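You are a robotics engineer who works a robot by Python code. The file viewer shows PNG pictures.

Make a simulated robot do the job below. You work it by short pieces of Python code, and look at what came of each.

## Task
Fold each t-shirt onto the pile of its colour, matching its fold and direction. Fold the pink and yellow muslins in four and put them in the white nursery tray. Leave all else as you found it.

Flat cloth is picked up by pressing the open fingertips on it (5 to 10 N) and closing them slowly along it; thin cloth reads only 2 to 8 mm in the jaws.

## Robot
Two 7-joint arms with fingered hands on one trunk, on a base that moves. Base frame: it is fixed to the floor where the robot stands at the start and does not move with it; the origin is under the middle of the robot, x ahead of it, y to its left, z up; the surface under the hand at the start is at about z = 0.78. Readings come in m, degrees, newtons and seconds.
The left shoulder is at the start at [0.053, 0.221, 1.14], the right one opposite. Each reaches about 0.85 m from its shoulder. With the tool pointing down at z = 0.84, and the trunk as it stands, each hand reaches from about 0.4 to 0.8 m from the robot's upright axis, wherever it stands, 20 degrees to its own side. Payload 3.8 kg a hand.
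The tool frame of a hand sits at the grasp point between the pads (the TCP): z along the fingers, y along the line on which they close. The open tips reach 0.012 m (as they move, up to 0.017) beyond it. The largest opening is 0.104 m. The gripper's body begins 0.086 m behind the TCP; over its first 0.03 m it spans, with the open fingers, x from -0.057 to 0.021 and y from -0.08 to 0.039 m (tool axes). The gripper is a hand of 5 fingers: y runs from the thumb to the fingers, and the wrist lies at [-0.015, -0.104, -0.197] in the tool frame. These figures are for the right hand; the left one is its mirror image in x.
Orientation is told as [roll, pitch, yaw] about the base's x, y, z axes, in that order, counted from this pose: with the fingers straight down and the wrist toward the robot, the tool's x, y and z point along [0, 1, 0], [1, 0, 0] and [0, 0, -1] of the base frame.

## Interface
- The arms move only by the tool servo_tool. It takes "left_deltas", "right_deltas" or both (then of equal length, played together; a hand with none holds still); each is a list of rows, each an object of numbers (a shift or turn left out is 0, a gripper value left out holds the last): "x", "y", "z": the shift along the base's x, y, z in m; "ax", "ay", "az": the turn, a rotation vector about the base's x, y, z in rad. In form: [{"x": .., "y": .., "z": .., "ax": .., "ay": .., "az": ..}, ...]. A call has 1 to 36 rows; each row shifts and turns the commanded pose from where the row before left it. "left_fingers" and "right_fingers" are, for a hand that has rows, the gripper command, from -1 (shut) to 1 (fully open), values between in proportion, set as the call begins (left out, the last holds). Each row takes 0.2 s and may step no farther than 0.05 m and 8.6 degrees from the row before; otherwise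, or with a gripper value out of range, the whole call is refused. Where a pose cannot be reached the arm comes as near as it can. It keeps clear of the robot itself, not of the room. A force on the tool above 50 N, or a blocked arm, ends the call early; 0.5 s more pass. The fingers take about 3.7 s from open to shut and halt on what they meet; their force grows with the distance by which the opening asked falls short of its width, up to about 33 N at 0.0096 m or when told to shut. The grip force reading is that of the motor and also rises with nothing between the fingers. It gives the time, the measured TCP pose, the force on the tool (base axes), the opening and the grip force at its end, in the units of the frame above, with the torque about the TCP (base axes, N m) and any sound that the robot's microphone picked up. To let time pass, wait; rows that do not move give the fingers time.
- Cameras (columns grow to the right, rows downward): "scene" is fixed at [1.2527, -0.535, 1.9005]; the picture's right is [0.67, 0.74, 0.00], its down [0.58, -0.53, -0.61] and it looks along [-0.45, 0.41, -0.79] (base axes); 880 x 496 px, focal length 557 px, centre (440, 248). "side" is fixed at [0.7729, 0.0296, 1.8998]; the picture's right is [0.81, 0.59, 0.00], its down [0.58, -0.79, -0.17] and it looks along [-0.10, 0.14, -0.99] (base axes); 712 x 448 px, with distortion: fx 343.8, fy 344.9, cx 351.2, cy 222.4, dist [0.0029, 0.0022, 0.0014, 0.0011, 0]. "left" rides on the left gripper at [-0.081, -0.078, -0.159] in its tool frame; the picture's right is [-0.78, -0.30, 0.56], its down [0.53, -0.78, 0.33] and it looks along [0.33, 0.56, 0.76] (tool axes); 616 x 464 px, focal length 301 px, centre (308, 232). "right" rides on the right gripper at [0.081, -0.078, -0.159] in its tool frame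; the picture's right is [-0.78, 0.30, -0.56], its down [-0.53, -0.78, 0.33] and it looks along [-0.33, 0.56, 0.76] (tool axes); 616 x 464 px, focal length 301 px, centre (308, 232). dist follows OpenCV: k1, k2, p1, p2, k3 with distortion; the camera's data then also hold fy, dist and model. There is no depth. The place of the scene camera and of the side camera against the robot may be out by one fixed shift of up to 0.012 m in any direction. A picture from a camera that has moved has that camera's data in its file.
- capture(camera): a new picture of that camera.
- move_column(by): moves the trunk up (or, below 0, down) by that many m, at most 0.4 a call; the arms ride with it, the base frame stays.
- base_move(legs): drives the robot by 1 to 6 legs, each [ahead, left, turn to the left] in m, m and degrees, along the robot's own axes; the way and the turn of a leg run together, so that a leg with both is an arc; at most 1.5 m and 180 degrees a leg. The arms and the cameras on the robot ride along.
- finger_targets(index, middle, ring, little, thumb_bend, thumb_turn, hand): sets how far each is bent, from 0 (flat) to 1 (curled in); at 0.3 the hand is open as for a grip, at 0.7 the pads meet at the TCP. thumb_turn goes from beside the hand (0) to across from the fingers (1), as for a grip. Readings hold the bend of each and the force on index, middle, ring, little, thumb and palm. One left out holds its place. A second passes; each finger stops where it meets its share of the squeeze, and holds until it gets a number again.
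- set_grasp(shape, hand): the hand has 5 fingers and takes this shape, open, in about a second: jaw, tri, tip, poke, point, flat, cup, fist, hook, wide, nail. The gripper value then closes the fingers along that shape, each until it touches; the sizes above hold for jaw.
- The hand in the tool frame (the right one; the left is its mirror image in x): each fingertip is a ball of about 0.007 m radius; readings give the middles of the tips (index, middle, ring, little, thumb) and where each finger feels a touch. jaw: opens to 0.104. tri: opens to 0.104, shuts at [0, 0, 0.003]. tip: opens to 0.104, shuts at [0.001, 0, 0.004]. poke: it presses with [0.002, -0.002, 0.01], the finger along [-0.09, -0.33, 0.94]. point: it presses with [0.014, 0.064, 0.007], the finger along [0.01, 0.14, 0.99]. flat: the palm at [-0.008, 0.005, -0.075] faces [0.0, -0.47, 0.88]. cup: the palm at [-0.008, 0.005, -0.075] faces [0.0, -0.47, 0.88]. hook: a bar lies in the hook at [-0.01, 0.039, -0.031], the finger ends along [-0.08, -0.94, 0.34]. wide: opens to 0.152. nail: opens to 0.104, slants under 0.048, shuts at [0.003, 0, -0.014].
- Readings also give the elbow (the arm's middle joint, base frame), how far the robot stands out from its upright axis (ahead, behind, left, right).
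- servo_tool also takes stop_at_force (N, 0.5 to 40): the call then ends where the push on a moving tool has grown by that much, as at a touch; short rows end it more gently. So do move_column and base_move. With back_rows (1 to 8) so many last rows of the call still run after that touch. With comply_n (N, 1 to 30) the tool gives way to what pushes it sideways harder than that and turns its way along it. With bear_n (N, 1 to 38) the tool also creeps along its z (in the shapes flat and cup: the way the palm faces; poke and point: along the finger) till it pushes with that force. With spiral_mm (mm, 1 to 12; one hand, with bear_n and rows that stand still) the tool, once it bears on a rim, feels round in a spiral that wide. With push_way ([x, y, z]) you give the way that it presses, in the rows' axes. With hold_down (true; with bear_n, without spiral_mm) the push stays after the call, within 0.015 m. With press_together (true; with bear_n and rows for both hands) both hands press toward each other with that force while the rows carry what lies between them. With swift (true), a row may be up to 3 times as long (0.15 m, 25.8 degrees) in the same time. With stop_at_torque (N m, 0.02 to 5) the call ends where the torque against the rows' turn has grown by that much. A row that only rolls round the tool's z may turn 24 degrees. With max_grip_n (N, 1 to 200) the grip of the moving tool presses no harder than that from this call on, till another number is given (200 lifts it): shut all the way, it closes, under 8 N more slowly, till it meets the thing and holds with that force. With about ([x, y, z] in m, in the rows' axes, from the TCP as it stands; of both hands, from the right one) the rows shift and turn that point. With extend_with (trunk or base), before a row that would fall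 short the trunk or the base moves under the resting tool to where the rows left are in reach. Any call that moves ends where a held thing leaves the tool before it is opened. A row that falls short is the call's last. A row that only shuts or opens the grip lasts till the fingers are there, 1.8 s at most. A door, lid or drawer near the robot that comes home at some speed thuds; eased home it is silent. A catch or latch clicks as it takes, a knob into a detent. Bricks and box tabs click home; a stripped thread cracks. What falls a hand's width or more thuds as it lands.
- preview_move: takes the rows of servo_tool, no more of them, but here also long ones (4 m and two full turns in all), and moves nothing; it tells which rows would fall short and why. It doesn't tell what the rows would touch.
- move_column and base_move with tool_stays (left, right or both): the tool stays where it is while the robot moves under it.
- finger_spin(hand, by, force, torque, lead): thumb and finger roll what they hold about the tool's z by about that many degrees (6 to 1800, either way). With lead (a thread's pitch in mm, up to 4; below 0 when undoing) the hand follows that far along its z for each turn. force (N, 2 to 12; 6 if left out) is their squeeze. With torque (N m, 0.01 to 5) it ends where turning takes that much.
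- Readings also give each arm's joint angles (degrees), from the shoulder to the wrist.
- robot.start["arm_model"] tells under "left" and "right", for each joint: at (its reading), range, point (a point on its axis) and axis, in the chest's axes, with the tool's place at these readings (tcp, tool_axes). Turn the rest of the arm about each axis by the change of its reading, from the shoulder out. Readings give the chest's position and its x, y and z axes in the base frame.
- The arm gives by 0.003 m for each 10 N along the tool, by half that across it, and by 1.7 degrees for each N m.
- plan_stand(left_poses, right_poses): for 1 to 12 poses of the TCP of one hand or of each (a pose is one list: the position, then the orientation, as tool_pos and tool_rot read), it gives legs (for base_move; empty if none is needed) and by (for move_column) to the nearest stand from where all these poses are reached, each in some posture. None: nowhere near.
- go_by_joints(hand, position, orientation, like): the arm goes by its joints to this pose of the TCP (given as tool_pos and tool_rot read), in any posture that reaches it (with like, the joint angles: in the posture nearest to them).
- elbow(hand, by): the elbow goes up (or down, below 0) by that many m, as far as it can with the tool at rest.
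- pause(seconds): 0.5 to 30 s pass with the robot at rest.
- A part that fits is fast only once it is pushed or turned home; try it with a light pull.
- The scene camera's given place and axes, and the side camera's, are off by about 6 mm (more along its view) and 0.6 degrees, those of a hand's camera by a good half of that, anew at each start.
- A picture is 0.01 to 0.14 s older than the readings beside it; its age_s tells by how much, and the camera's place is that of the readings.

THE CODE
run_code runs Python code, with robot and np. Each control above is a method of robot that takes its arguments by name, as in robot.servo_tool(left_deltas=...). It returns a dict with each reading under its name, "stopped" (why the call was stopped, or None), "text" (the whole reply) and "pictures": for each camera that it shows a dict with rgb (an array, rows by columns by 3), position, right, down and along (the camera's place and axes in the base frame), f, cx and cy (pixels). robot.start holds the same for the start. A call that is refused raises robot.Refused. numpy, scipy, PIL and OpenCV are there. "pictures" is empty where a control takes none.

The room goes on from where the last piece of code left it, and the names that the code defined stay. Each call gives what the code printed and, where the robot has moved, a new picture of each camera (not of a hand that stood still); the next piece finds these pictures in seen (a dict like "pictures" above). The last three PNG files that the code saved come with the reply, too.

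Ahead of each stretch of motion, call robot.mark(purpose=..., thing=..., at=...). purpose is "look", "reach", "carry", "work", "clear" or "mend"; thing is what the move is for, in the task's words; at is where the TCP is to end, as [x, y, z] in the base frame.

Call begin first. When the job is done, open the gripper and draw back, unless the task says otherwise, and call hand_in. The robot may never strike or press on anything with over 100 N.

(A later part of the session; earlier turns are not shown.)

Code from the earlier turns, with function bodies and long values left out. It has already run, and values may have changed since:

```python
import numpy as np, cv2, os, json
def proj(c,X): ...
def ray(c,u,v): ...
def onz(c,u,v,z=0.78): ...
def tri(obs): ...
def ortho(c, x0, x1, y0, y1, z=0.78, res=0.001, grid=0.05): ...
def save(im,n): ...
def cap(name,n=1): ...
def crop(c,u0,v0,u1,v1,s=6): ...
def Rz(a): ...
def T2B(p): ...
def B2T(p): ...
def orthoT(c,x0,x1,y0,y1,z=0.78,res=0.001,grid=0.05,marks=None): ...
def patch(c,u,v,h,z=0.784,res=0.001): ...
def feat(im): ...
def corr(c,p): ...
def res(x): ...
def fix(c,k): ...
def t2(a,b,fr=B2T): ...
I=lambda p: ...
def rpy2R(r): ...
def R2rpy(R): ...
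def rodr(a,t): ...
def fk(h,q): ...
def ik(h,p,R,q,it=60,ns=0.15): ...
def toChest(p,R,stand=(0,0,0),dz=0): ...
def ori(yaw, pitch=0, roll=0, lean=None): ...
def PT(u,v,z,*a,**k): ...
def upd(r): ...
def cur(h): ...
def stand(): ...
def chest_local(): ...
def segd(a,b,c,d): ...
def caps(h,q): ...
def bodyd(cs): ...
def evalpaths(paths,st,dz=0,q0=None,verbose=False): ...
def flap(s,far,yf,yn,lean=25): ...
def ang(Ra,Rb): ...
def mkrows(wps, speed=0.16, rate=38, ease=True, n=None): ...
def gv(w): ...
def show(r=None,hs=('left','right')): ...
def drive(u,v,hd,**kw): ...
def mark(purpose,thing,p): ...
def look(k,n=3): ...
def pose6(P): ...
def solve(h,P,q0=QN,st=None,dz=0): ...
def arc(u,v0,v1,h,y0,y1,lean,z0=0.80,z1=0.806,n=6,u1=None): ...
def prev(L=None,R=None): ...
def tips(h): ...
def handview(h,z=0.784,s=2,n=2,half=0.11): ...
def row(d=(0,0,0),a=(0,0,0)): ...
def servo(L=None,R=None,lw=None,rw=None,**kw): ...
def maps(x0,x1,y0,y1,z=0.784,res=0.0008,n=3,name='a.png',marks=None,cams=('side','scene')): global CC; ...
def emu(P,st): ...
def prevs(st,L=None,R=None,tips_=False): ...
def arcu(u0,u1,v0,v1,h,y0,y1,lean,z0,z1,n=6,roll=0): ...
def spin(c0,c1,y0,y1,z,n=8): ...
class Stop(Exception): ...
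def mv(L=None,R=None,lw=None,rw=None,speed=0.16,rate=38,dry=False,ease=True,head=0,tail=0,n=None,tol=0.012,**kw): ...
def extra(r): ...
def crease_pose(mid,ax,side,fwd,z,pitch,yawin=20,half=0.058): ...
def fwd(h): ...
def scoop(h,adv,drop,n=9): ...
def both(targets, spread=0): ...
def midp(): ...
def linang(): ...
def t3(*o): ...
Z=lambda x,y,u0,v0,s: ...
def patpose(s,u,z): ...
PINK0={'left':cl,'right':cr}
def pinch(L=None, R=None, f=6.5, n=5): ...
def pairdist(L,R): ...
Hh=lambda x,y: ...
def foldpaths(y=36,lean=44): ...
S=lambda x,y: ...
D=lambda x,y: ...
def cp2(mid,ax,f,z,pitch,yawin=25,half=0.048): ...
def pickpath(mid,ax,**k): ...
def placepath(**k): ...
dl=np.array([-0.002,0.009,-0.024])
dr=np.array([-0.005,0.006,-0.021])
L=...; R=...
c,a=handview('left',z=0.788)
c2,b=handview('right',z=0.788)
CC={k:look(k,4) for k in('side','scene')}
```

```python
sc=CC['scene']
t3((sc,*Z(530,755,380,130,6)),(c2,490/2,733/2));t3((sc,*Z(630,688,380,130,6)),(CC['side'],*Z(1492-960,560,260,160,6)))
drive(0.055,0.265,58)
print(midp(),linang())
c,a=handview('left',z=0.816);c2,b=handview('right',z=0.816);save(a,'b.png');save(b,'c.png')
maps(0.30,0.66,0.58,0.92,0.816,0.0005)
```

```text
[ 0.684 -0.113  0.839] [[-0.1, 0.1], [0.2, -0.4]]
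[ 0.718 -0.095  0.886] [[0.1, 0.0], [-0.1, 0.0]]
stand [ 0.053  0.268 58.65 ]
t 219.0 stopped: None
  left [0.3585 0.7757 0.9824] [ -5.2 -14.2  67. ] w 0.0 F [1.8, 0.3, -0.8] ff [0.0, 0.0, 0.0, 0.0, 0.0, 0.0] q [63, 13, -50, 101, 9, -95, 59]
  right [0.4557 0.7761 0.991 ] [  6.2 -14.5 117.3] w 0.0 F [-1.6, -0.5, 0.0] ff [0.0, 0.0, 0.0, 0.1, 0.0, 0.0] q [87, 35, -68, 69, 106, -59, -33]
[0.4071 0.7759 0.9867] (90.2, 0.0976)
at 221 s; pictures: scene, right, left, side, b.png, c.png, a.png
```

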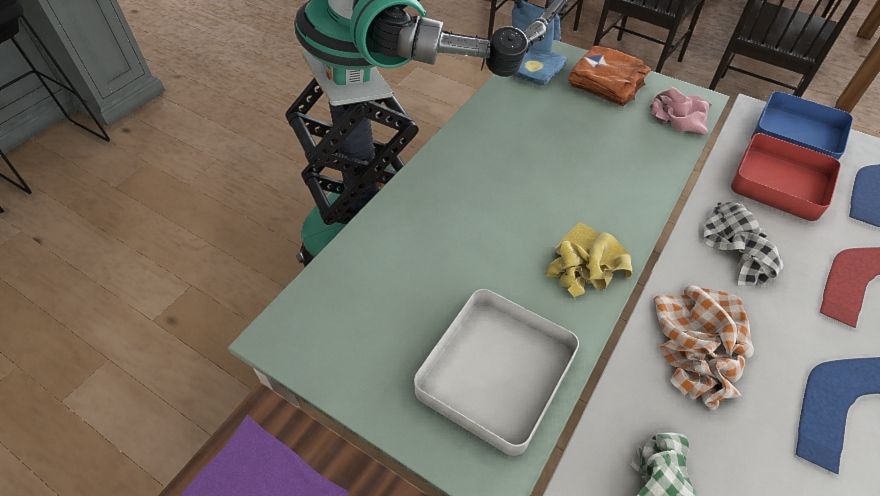

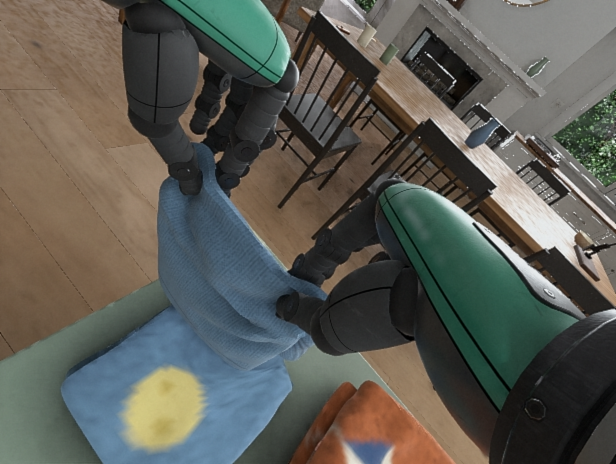

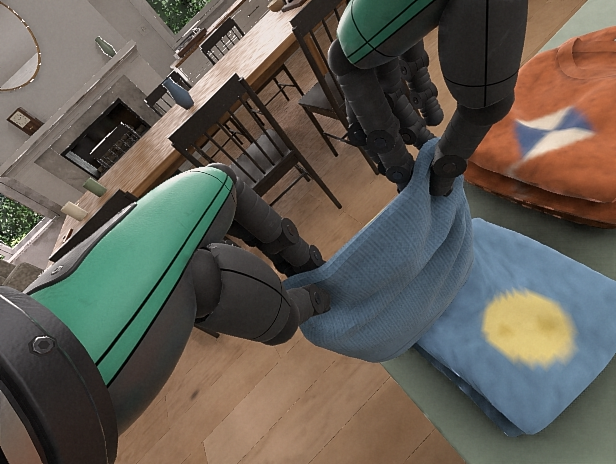

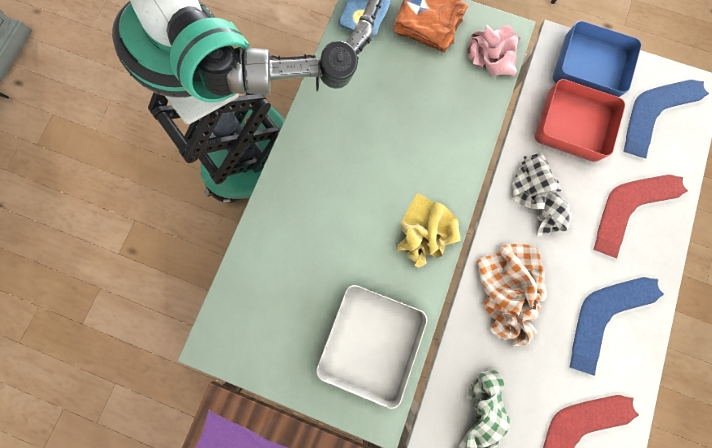

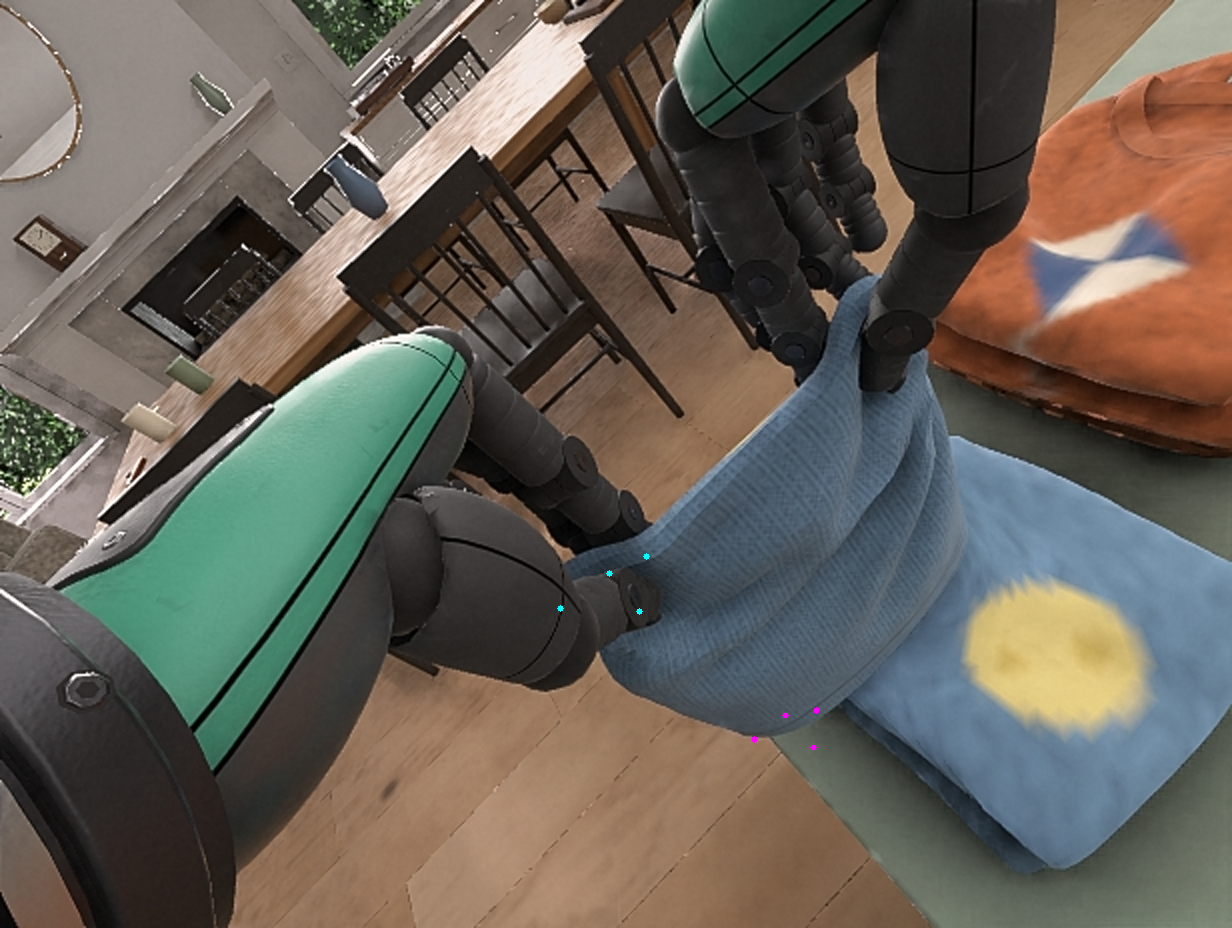

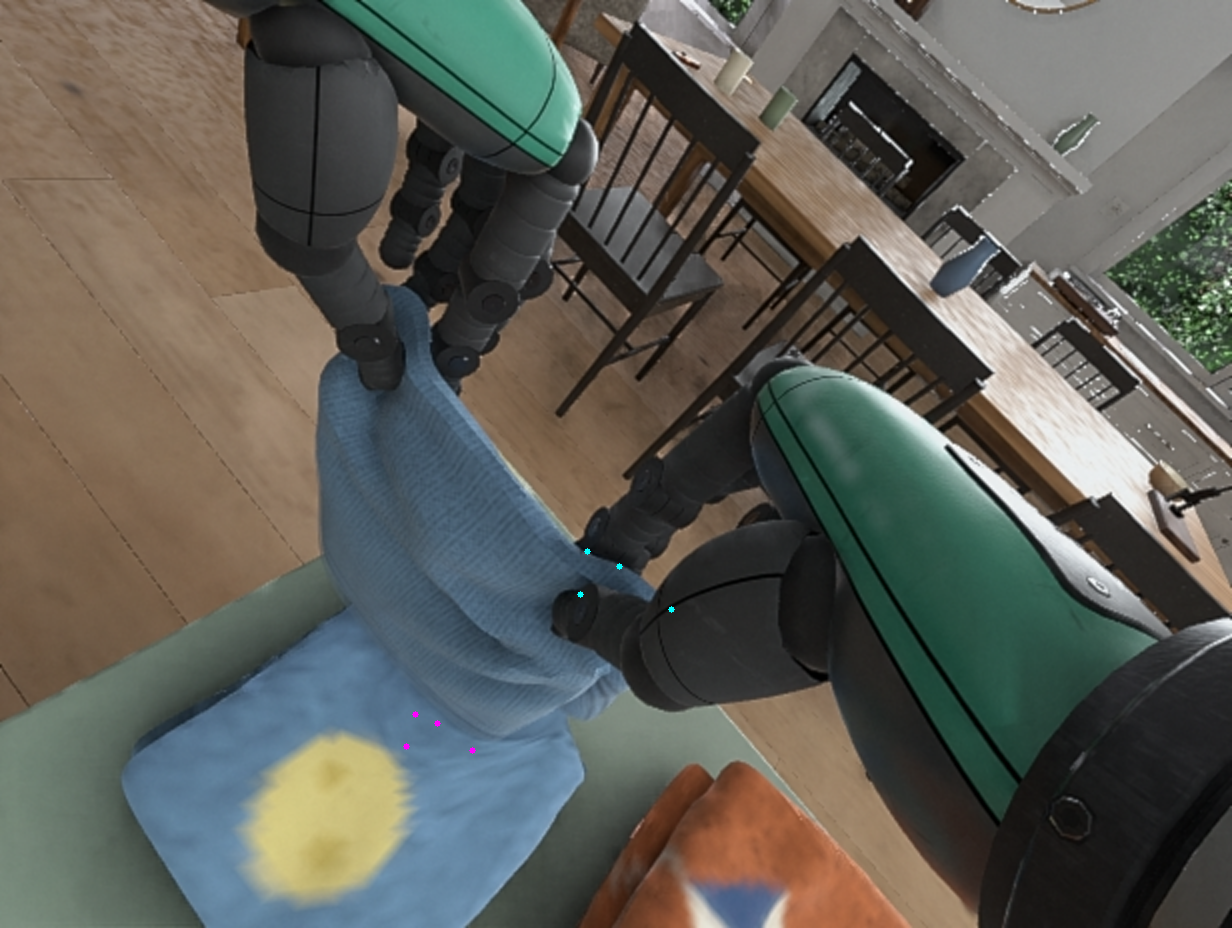

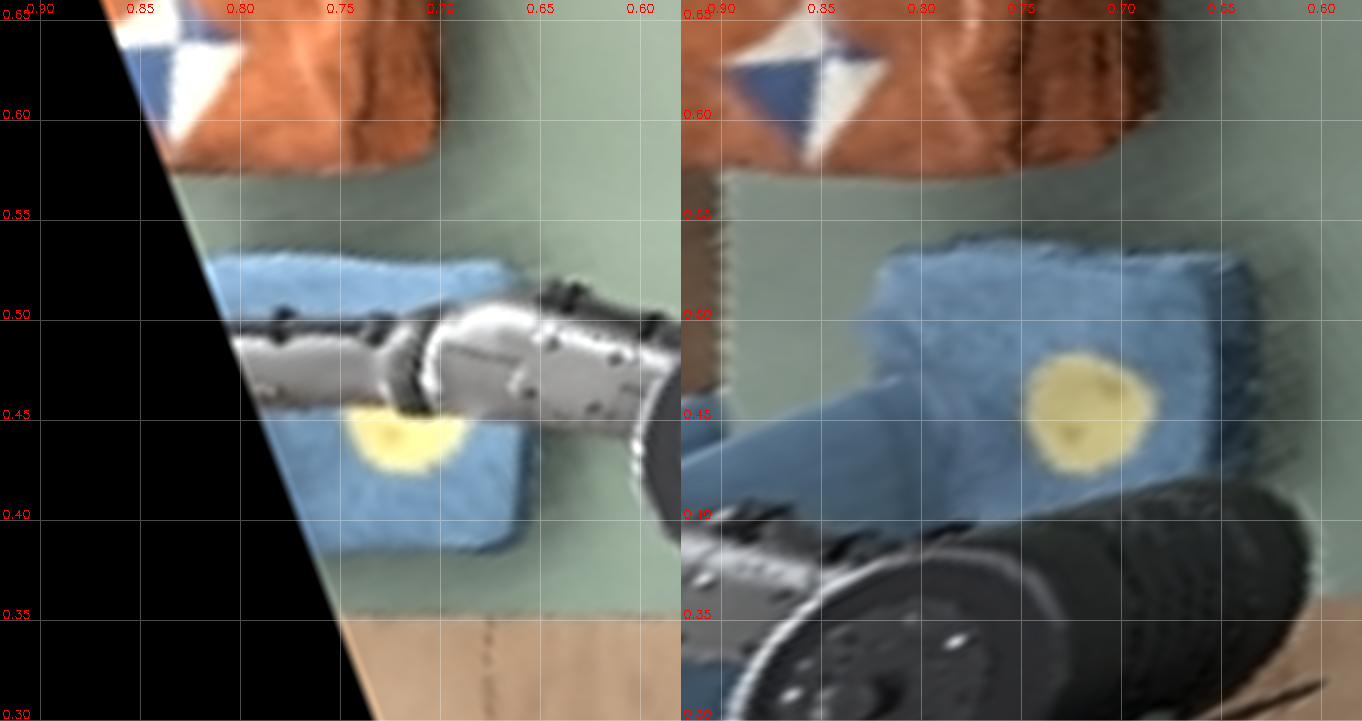

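```python
t3((c,1062/2,866/2),(c2,124/2,778/2));t3((c,1058/2,655/2),(c2,329/2,818/2));t3((c,955/2,437/2),(c2,583/2,775/2))
t3((c,1008/2,660/2),(c2,333/2,772/2));t3((c,1095/2,660/2),(c2,322/2,855/2))
t3((c,755/2,735/2),(c2,325/2,575/2));t3((c,967/2,545/2),(c2,497/2,736/2))
save(np.hstack([orthoT(k,0.30,0.66,0.58,0.92,z=0.814,res=0.0005) for k in(c,c2)]),'a.png')
```

```text
[0.391 0.679 0.803] [[-1.8, -1.8], [-1.9, 1.2]]
[0.457 0.723 0.809] [[-2.2, -1.7], [-2.1, 1.7]]
[0.536 0.833 0.802] [[-2.1, -1.7], [-2.0, 1.8]]
[0.443 0.736 0.808] [[-1.8, -1.5], [-1.7, 1.3]]
[0.467 0.716 0.798] [[-2.8, -2.1], [-2.5, 2.1]]
[0.318 0.855 0.672] [[1.2, 1.1], [1.3, -1.1]]
[0.479 0.786 0.825] [[-8.3, -10.8], [-11.7, 6.2]]
at 221 s; pictures: a.png
```

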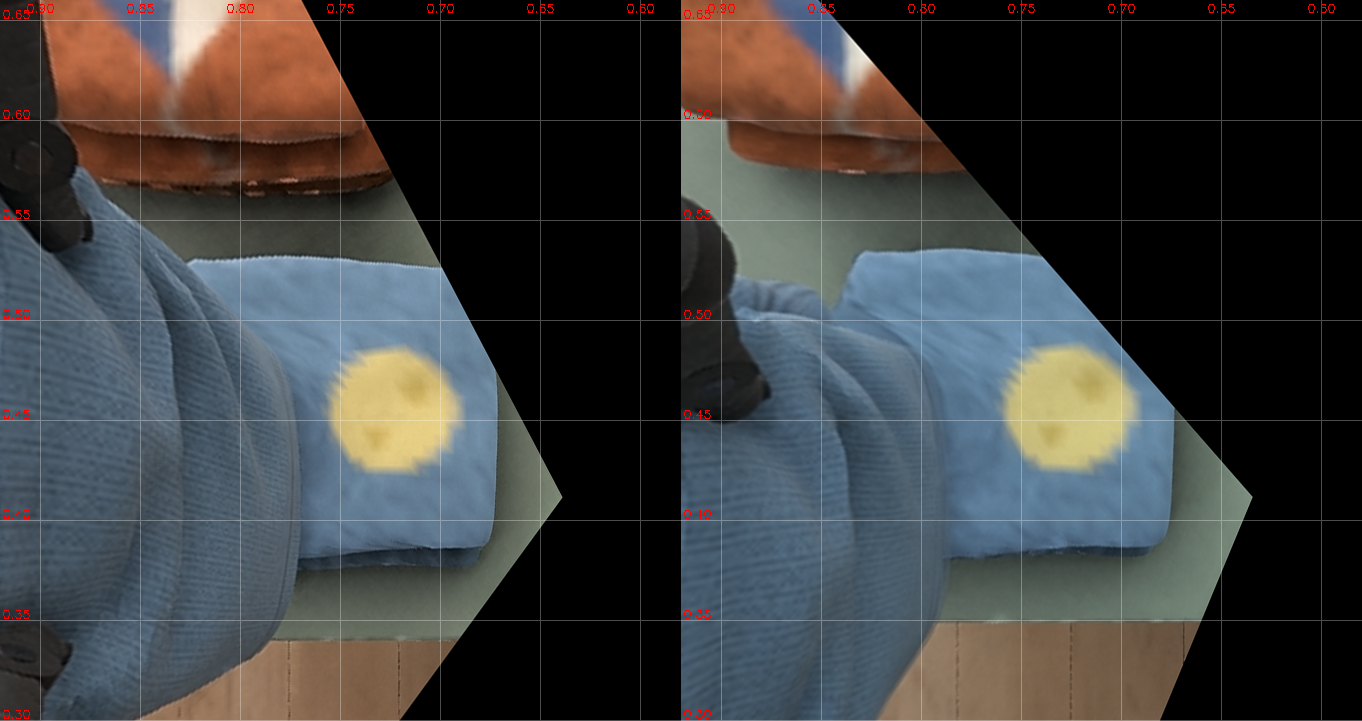

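```python
L,R=both([(0.445,0.822,0.985,0,0),(0.456,0.833,0.968,0,2),(0.457,0.808,0.945,0,6),(0.457,0.755,0.903,0,13),(0.457,0.710,0.864,0,19),(0.457,0.692,0.840,0,22)])
mv(L=L,R=R,speed=0.10)
print(midp(),linang());print(tips('left').round(3),tips('right').round(3))
c,a=handview('left',z=0.816);c2,b=handview('right',z=0.816);save(a,'b.png');save(b,'c.png')
maps(0.30,0.66,0.58,0.92,0.825,0.0005)
```

```text
t 224.5 stopped: None
  left [0.4087 0.6928 0.8387] [  5.  -34.5  62.4] w 0.0 F [-0.4, 2.2, 4.2] ff [0.1, 0.1, 0.0, 0.1, 0.0, 0.0] q [52, 5, -77, 90, -28, -88, 79]
  right [0.5057 0.69   0.8466] [ -5.9 -33.8 122.4] w 0.0 F [-0.4, 1.7, 3.1] ff [0.1, 0.0, 0.1, 0.1, 0.1, 0.1] q [47, 51, -48, 83, 127, -39, -79]
[0.4572 0.6914 0.8426] (88.3, 0.0973)
[[0.418 0.696 0.836]
 [0.404 0.704 0.838]
 [0.384 0.706 0.84 ]
 [0.368 0.705 0.852]
 [0.403 0.686 0.829]] [[0.497 0.694 0.845]
 [0.508 0.7   0.847]
 [0.53  0.703 0.849]
 [0.546 0.706 0.861]
 [0.506 0.682 0.838]]
at 225 s; pictures: scene, right, left, side, b.png, c.png, a.png
```

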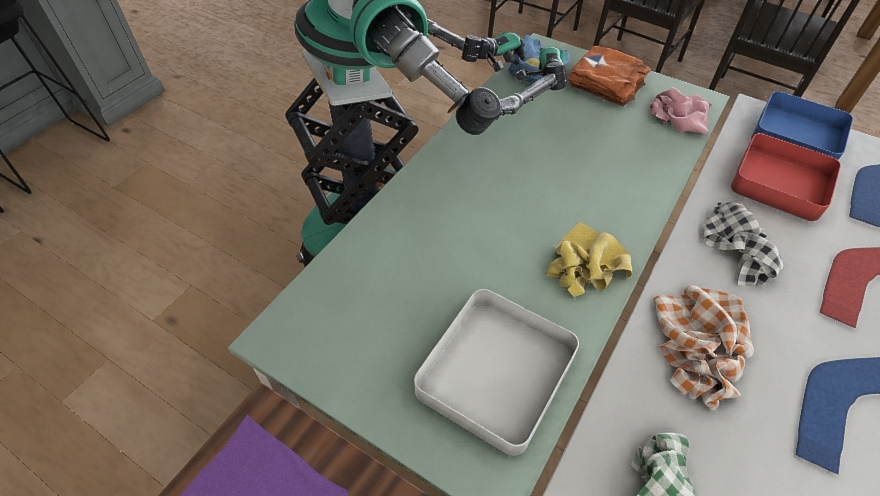

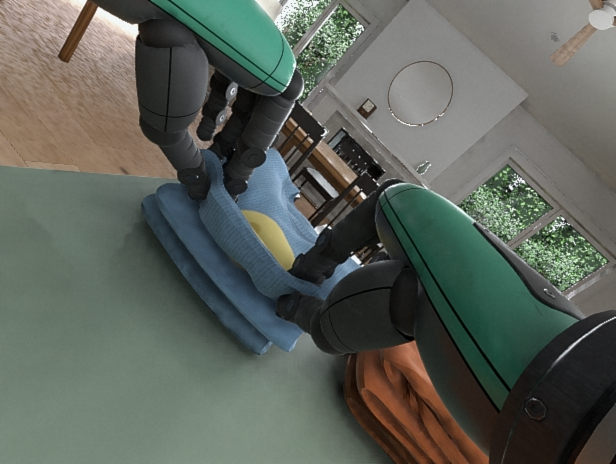

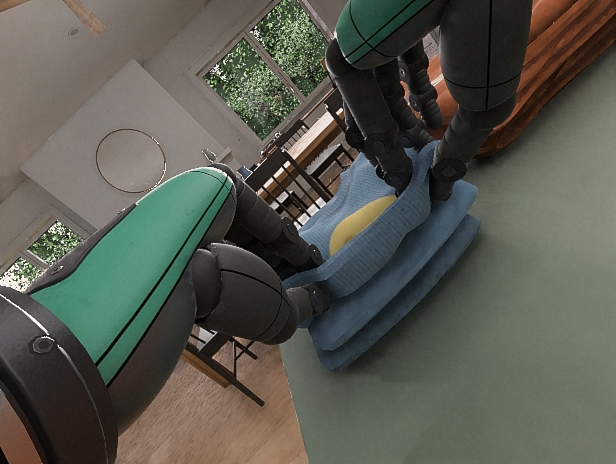

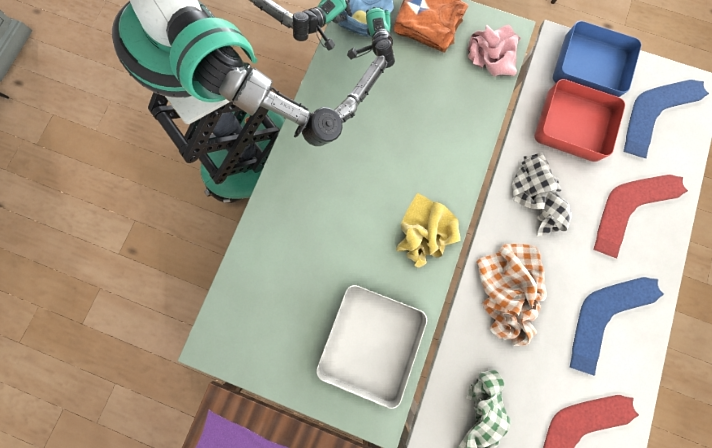

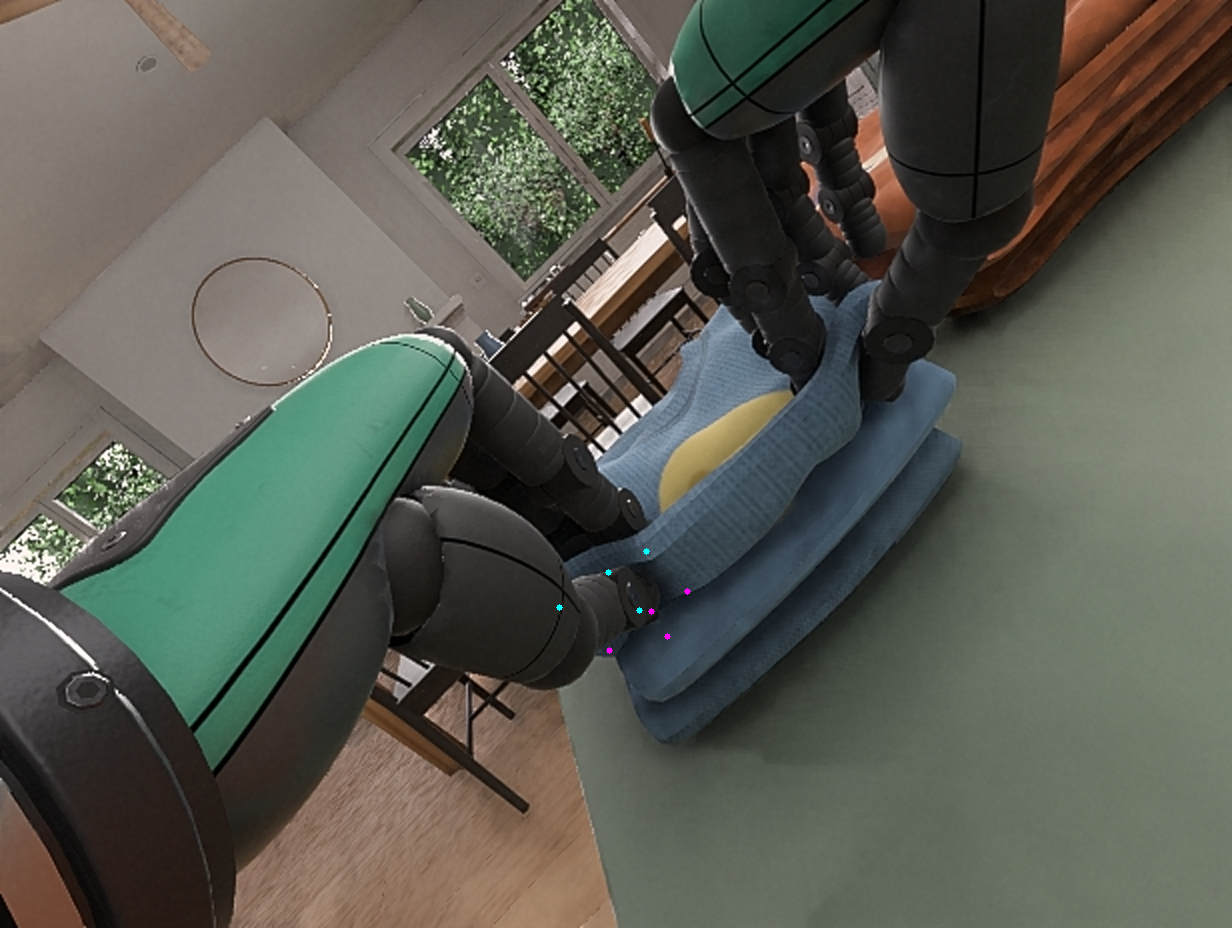

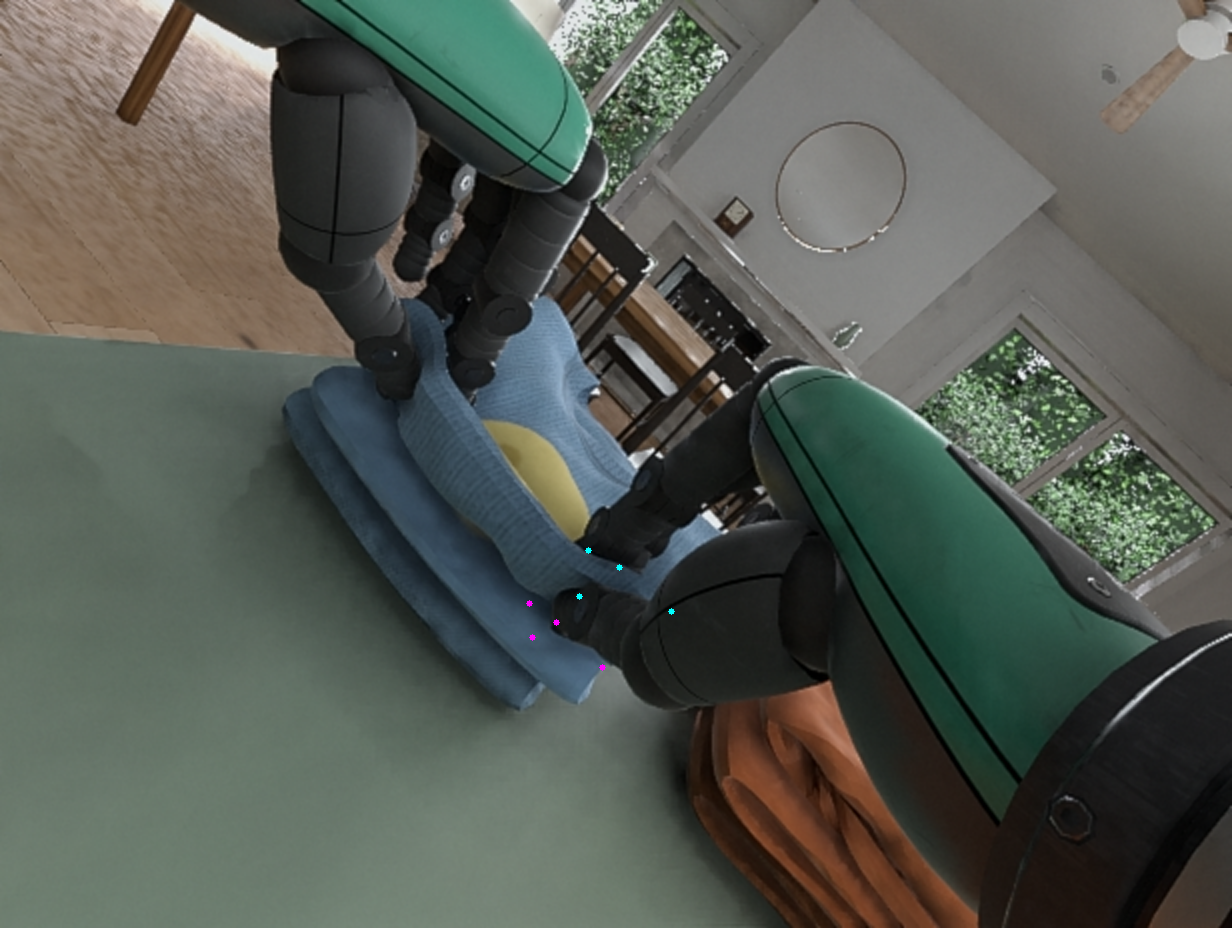

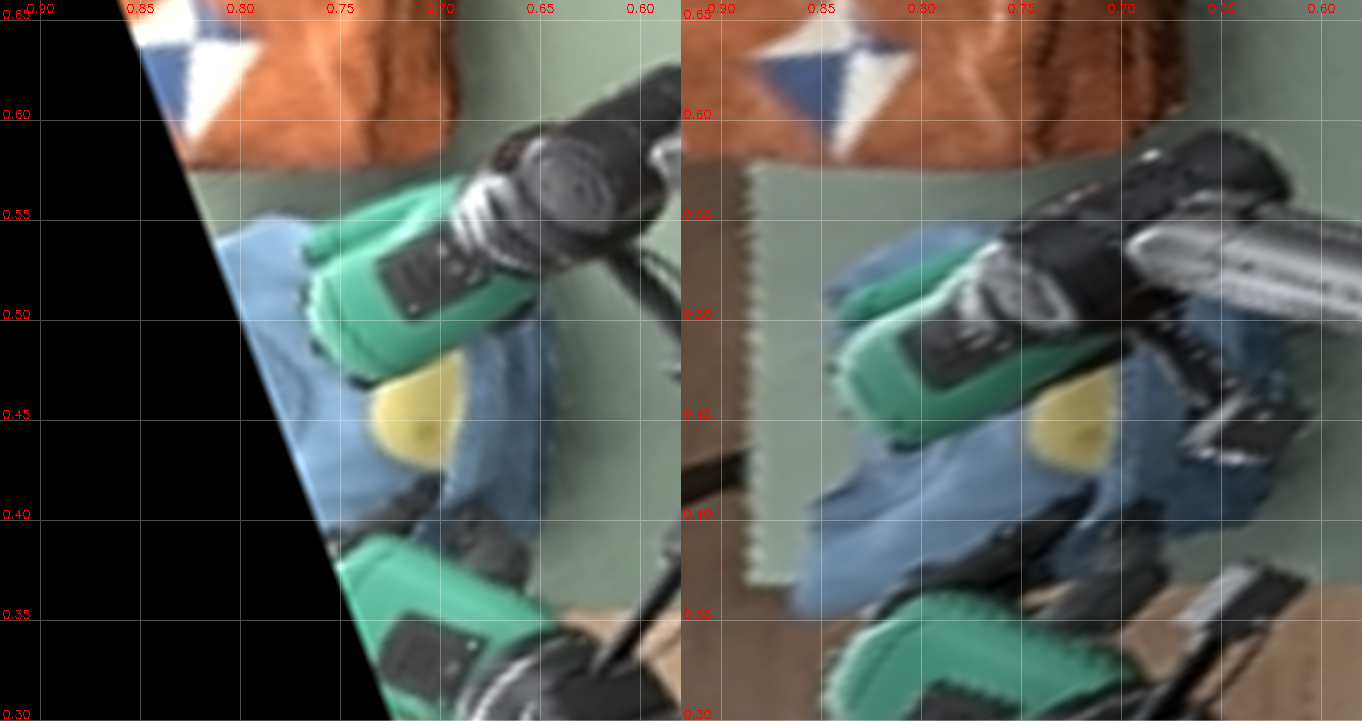

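```python
mark('clear','blue t-shirt',(np.array([0.457,0.645,0.87]),))
L,R=both([(0.457,0.689,0.852,0,0),(0.457,0.668,0.857,0,0),(0.457,0.645,0.868,0,-6)],spread=0.01)
mv(L=L,R=R,lw=0.034,rw=0.034,speed=0.05)
c,a=handview('left',z=0.816);c2,b=handview('right',z=0.816);save(a,'b.png');save(b,'c.png')
maps(0.30,0.66,0.58,0.92,0.835,0.0005)
```

```text
t 226.6 stopped: None
  left [0.4036 0.6458 0.8618] [  2.2 -28.8  64.2] w 0.0353 F [-0.2, -0.1, -0.7] ff [0.1, 0.0, 0.1, 0.0, 0.0, 0.1] q [51, 2, -75, 97, -24, -96, 75]
  right [0.5111 0.644  0.8701] [ -2.  -28.8 120.2] w 0.035 F [0.0, 0.0, 0.1] ff [0.0, 0.0, 0.0, 0.0, 0.1, 0.0] q [48, 62, -48, 93, 125, -41, -68]
at 227 s; pictures: scene, right, left, side, b.png, c.png, a.png
```

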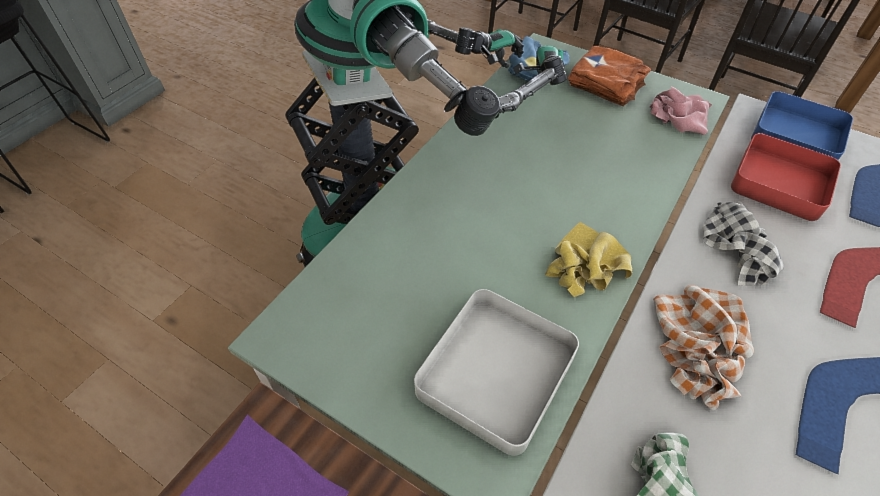

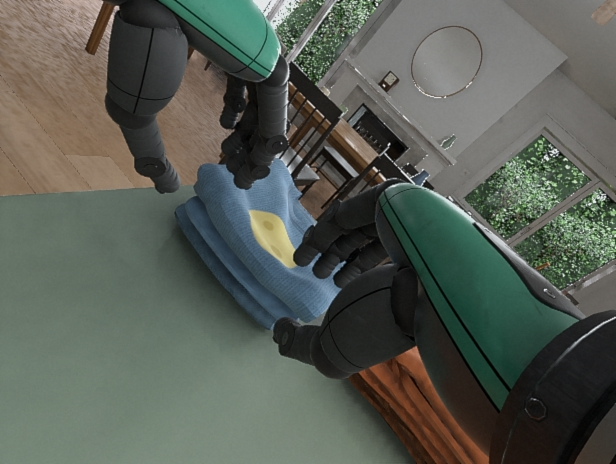

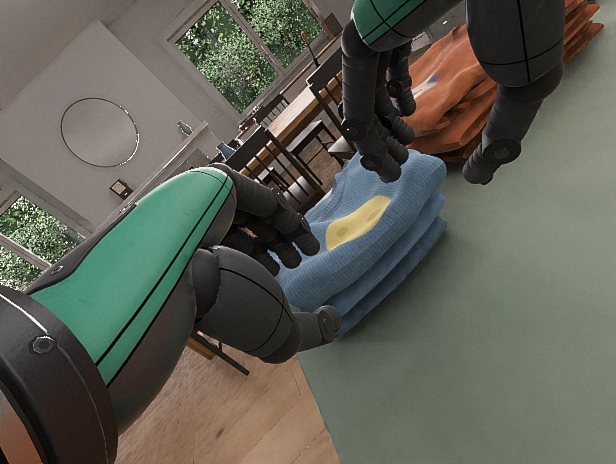

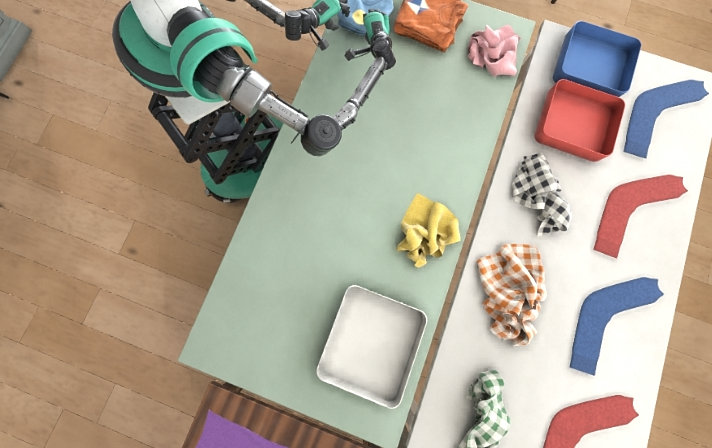

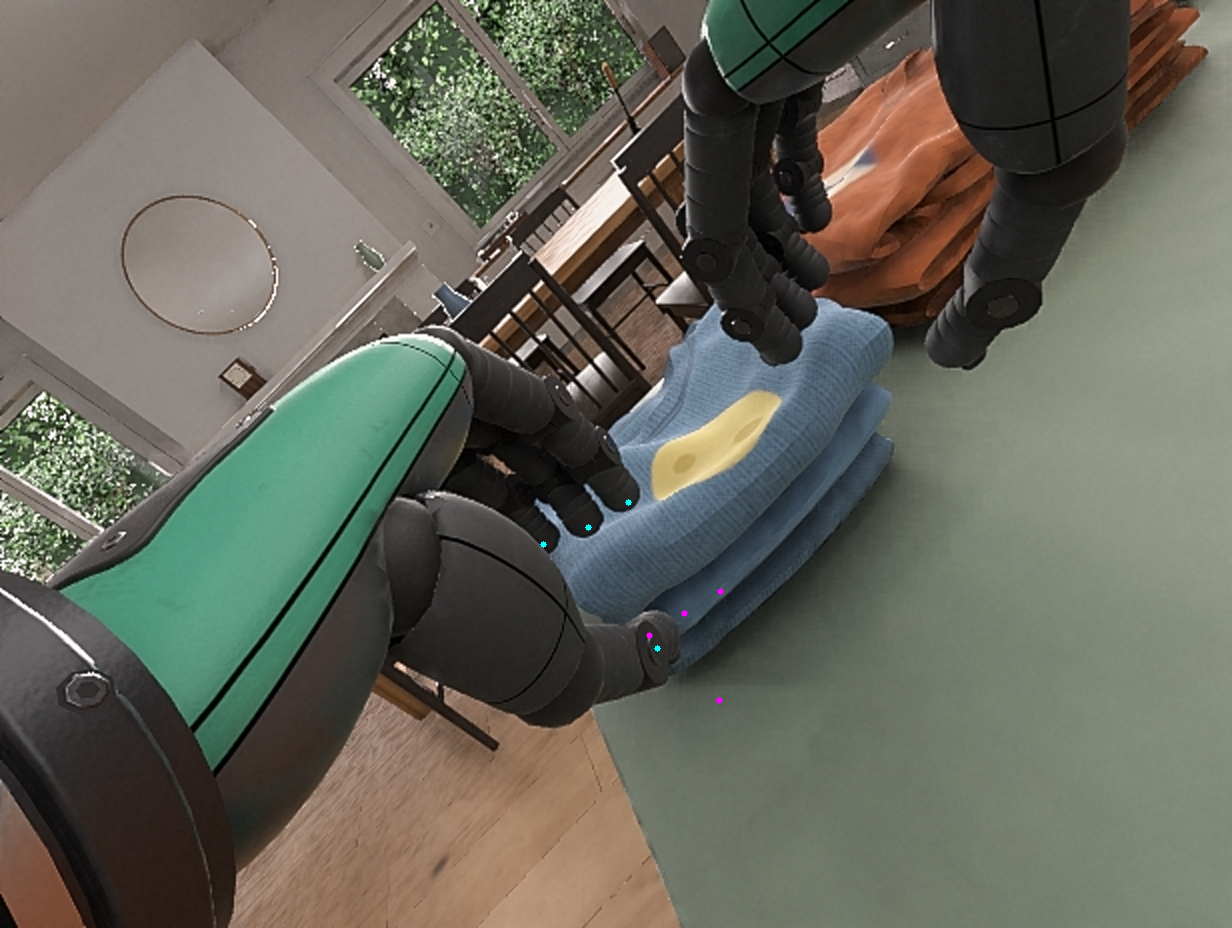

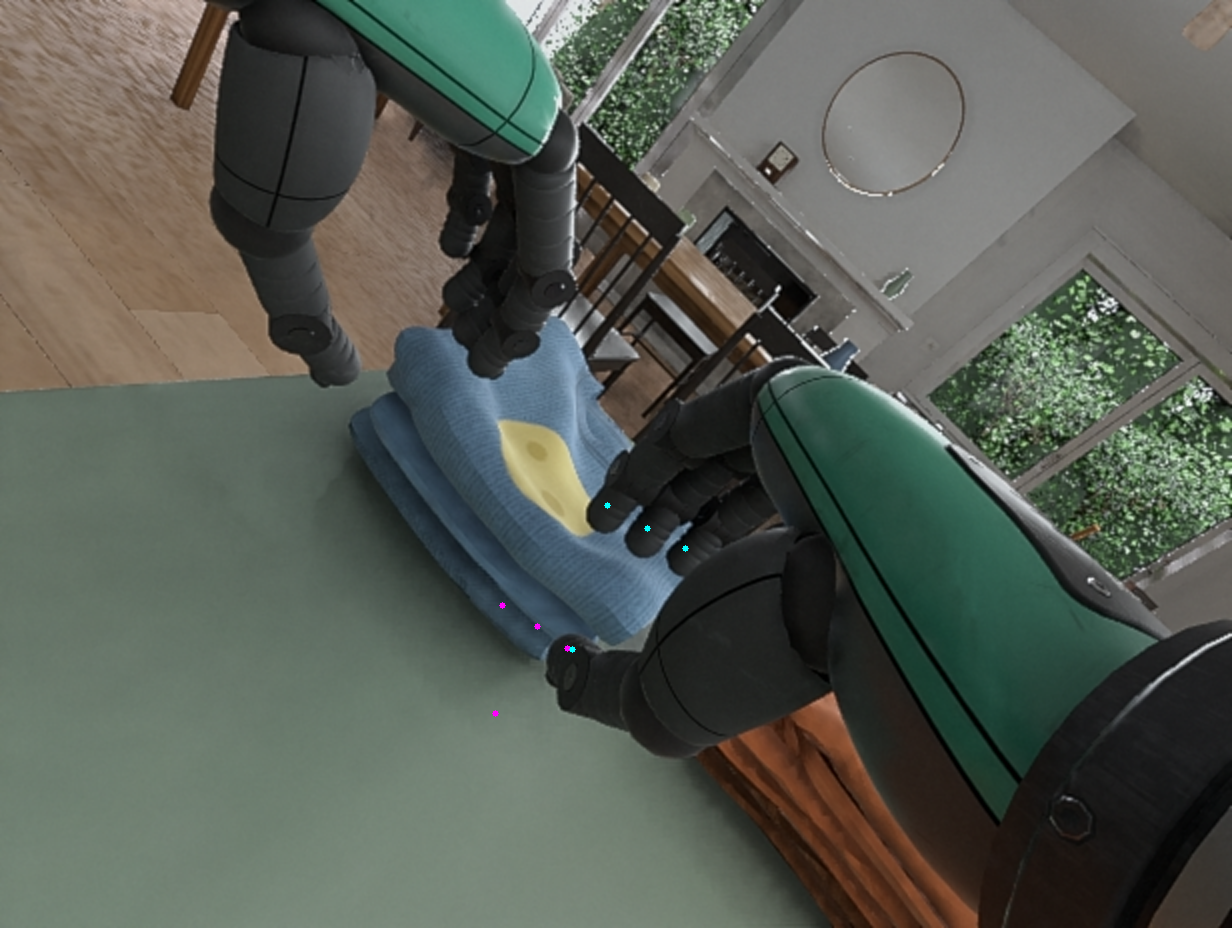

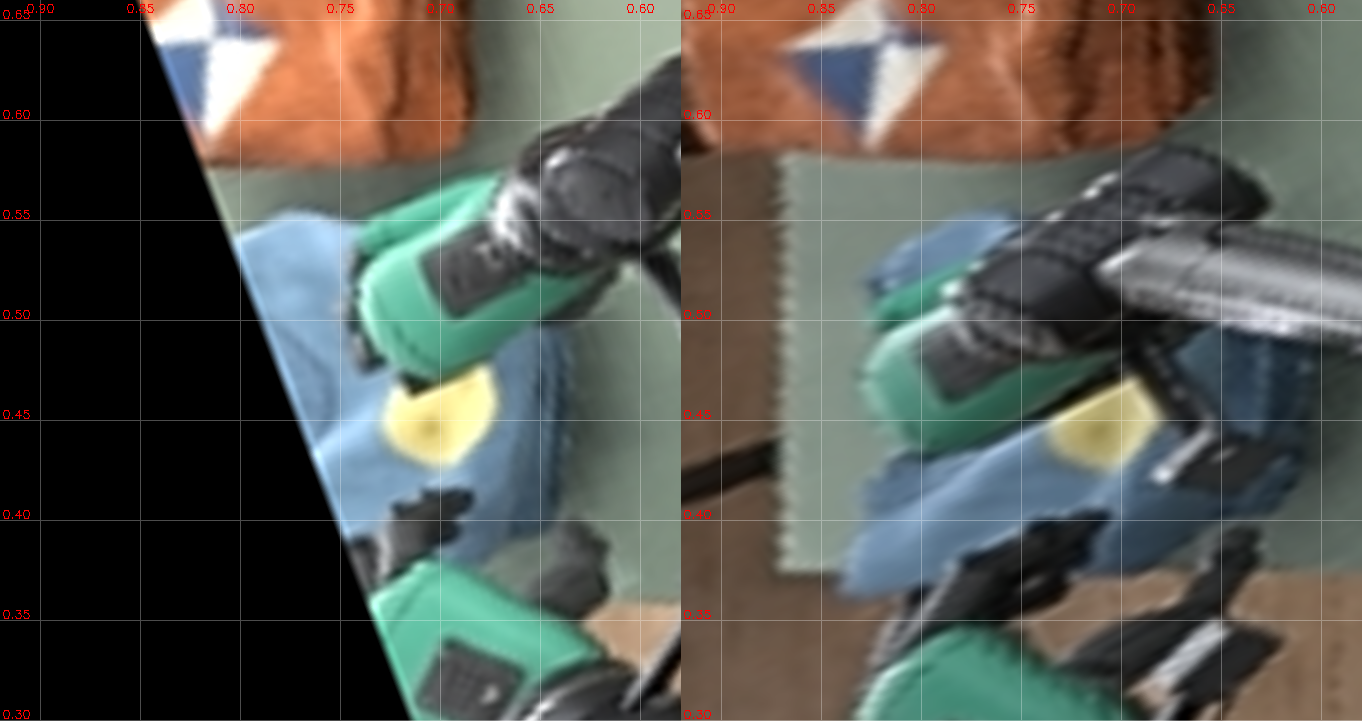

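```python
print(type(PINK0), PINK0.keys() if isinstance(PINK0,dict) else len(PINK0))
ims=[]
for k,cc in (PINK0.items() if isinstance(PINK0,dict) else enumerate(PINK0)):
    p=proj(cc,T2B([0.945,0.795,0.80]));print(k,p,B2T(cc['position']).round(3))
    x,y=int(np.clip(p[0],70,cc['rgb'].shape[1]-70)),int(np.clip(p[1],70,cc['rgb'].shape[0]-70));print(x-70,y-70)
    ims.append(crop(cc,x-70,y-70,x+70,y+70,7))
save(np.hstack(ims[:2]),'a.png')
CC={k:look(k,10) for k in('side','scene')}
save(np.hstack([crop(CC['scene'],640,75,720,145,12),crop(CC['side'],455,15,530,85,12)]),'b.png')
```

```text
<class 'dict'> dict_keys(['left', 'right'])
left [268.43820978 140.91191021] [0.43  0.833 1.058]
198 70
right [340.5913184  135.84424357] [0.429 0.735 1.058]
270 65
at 227 s; pictures: a.png, b.png
```

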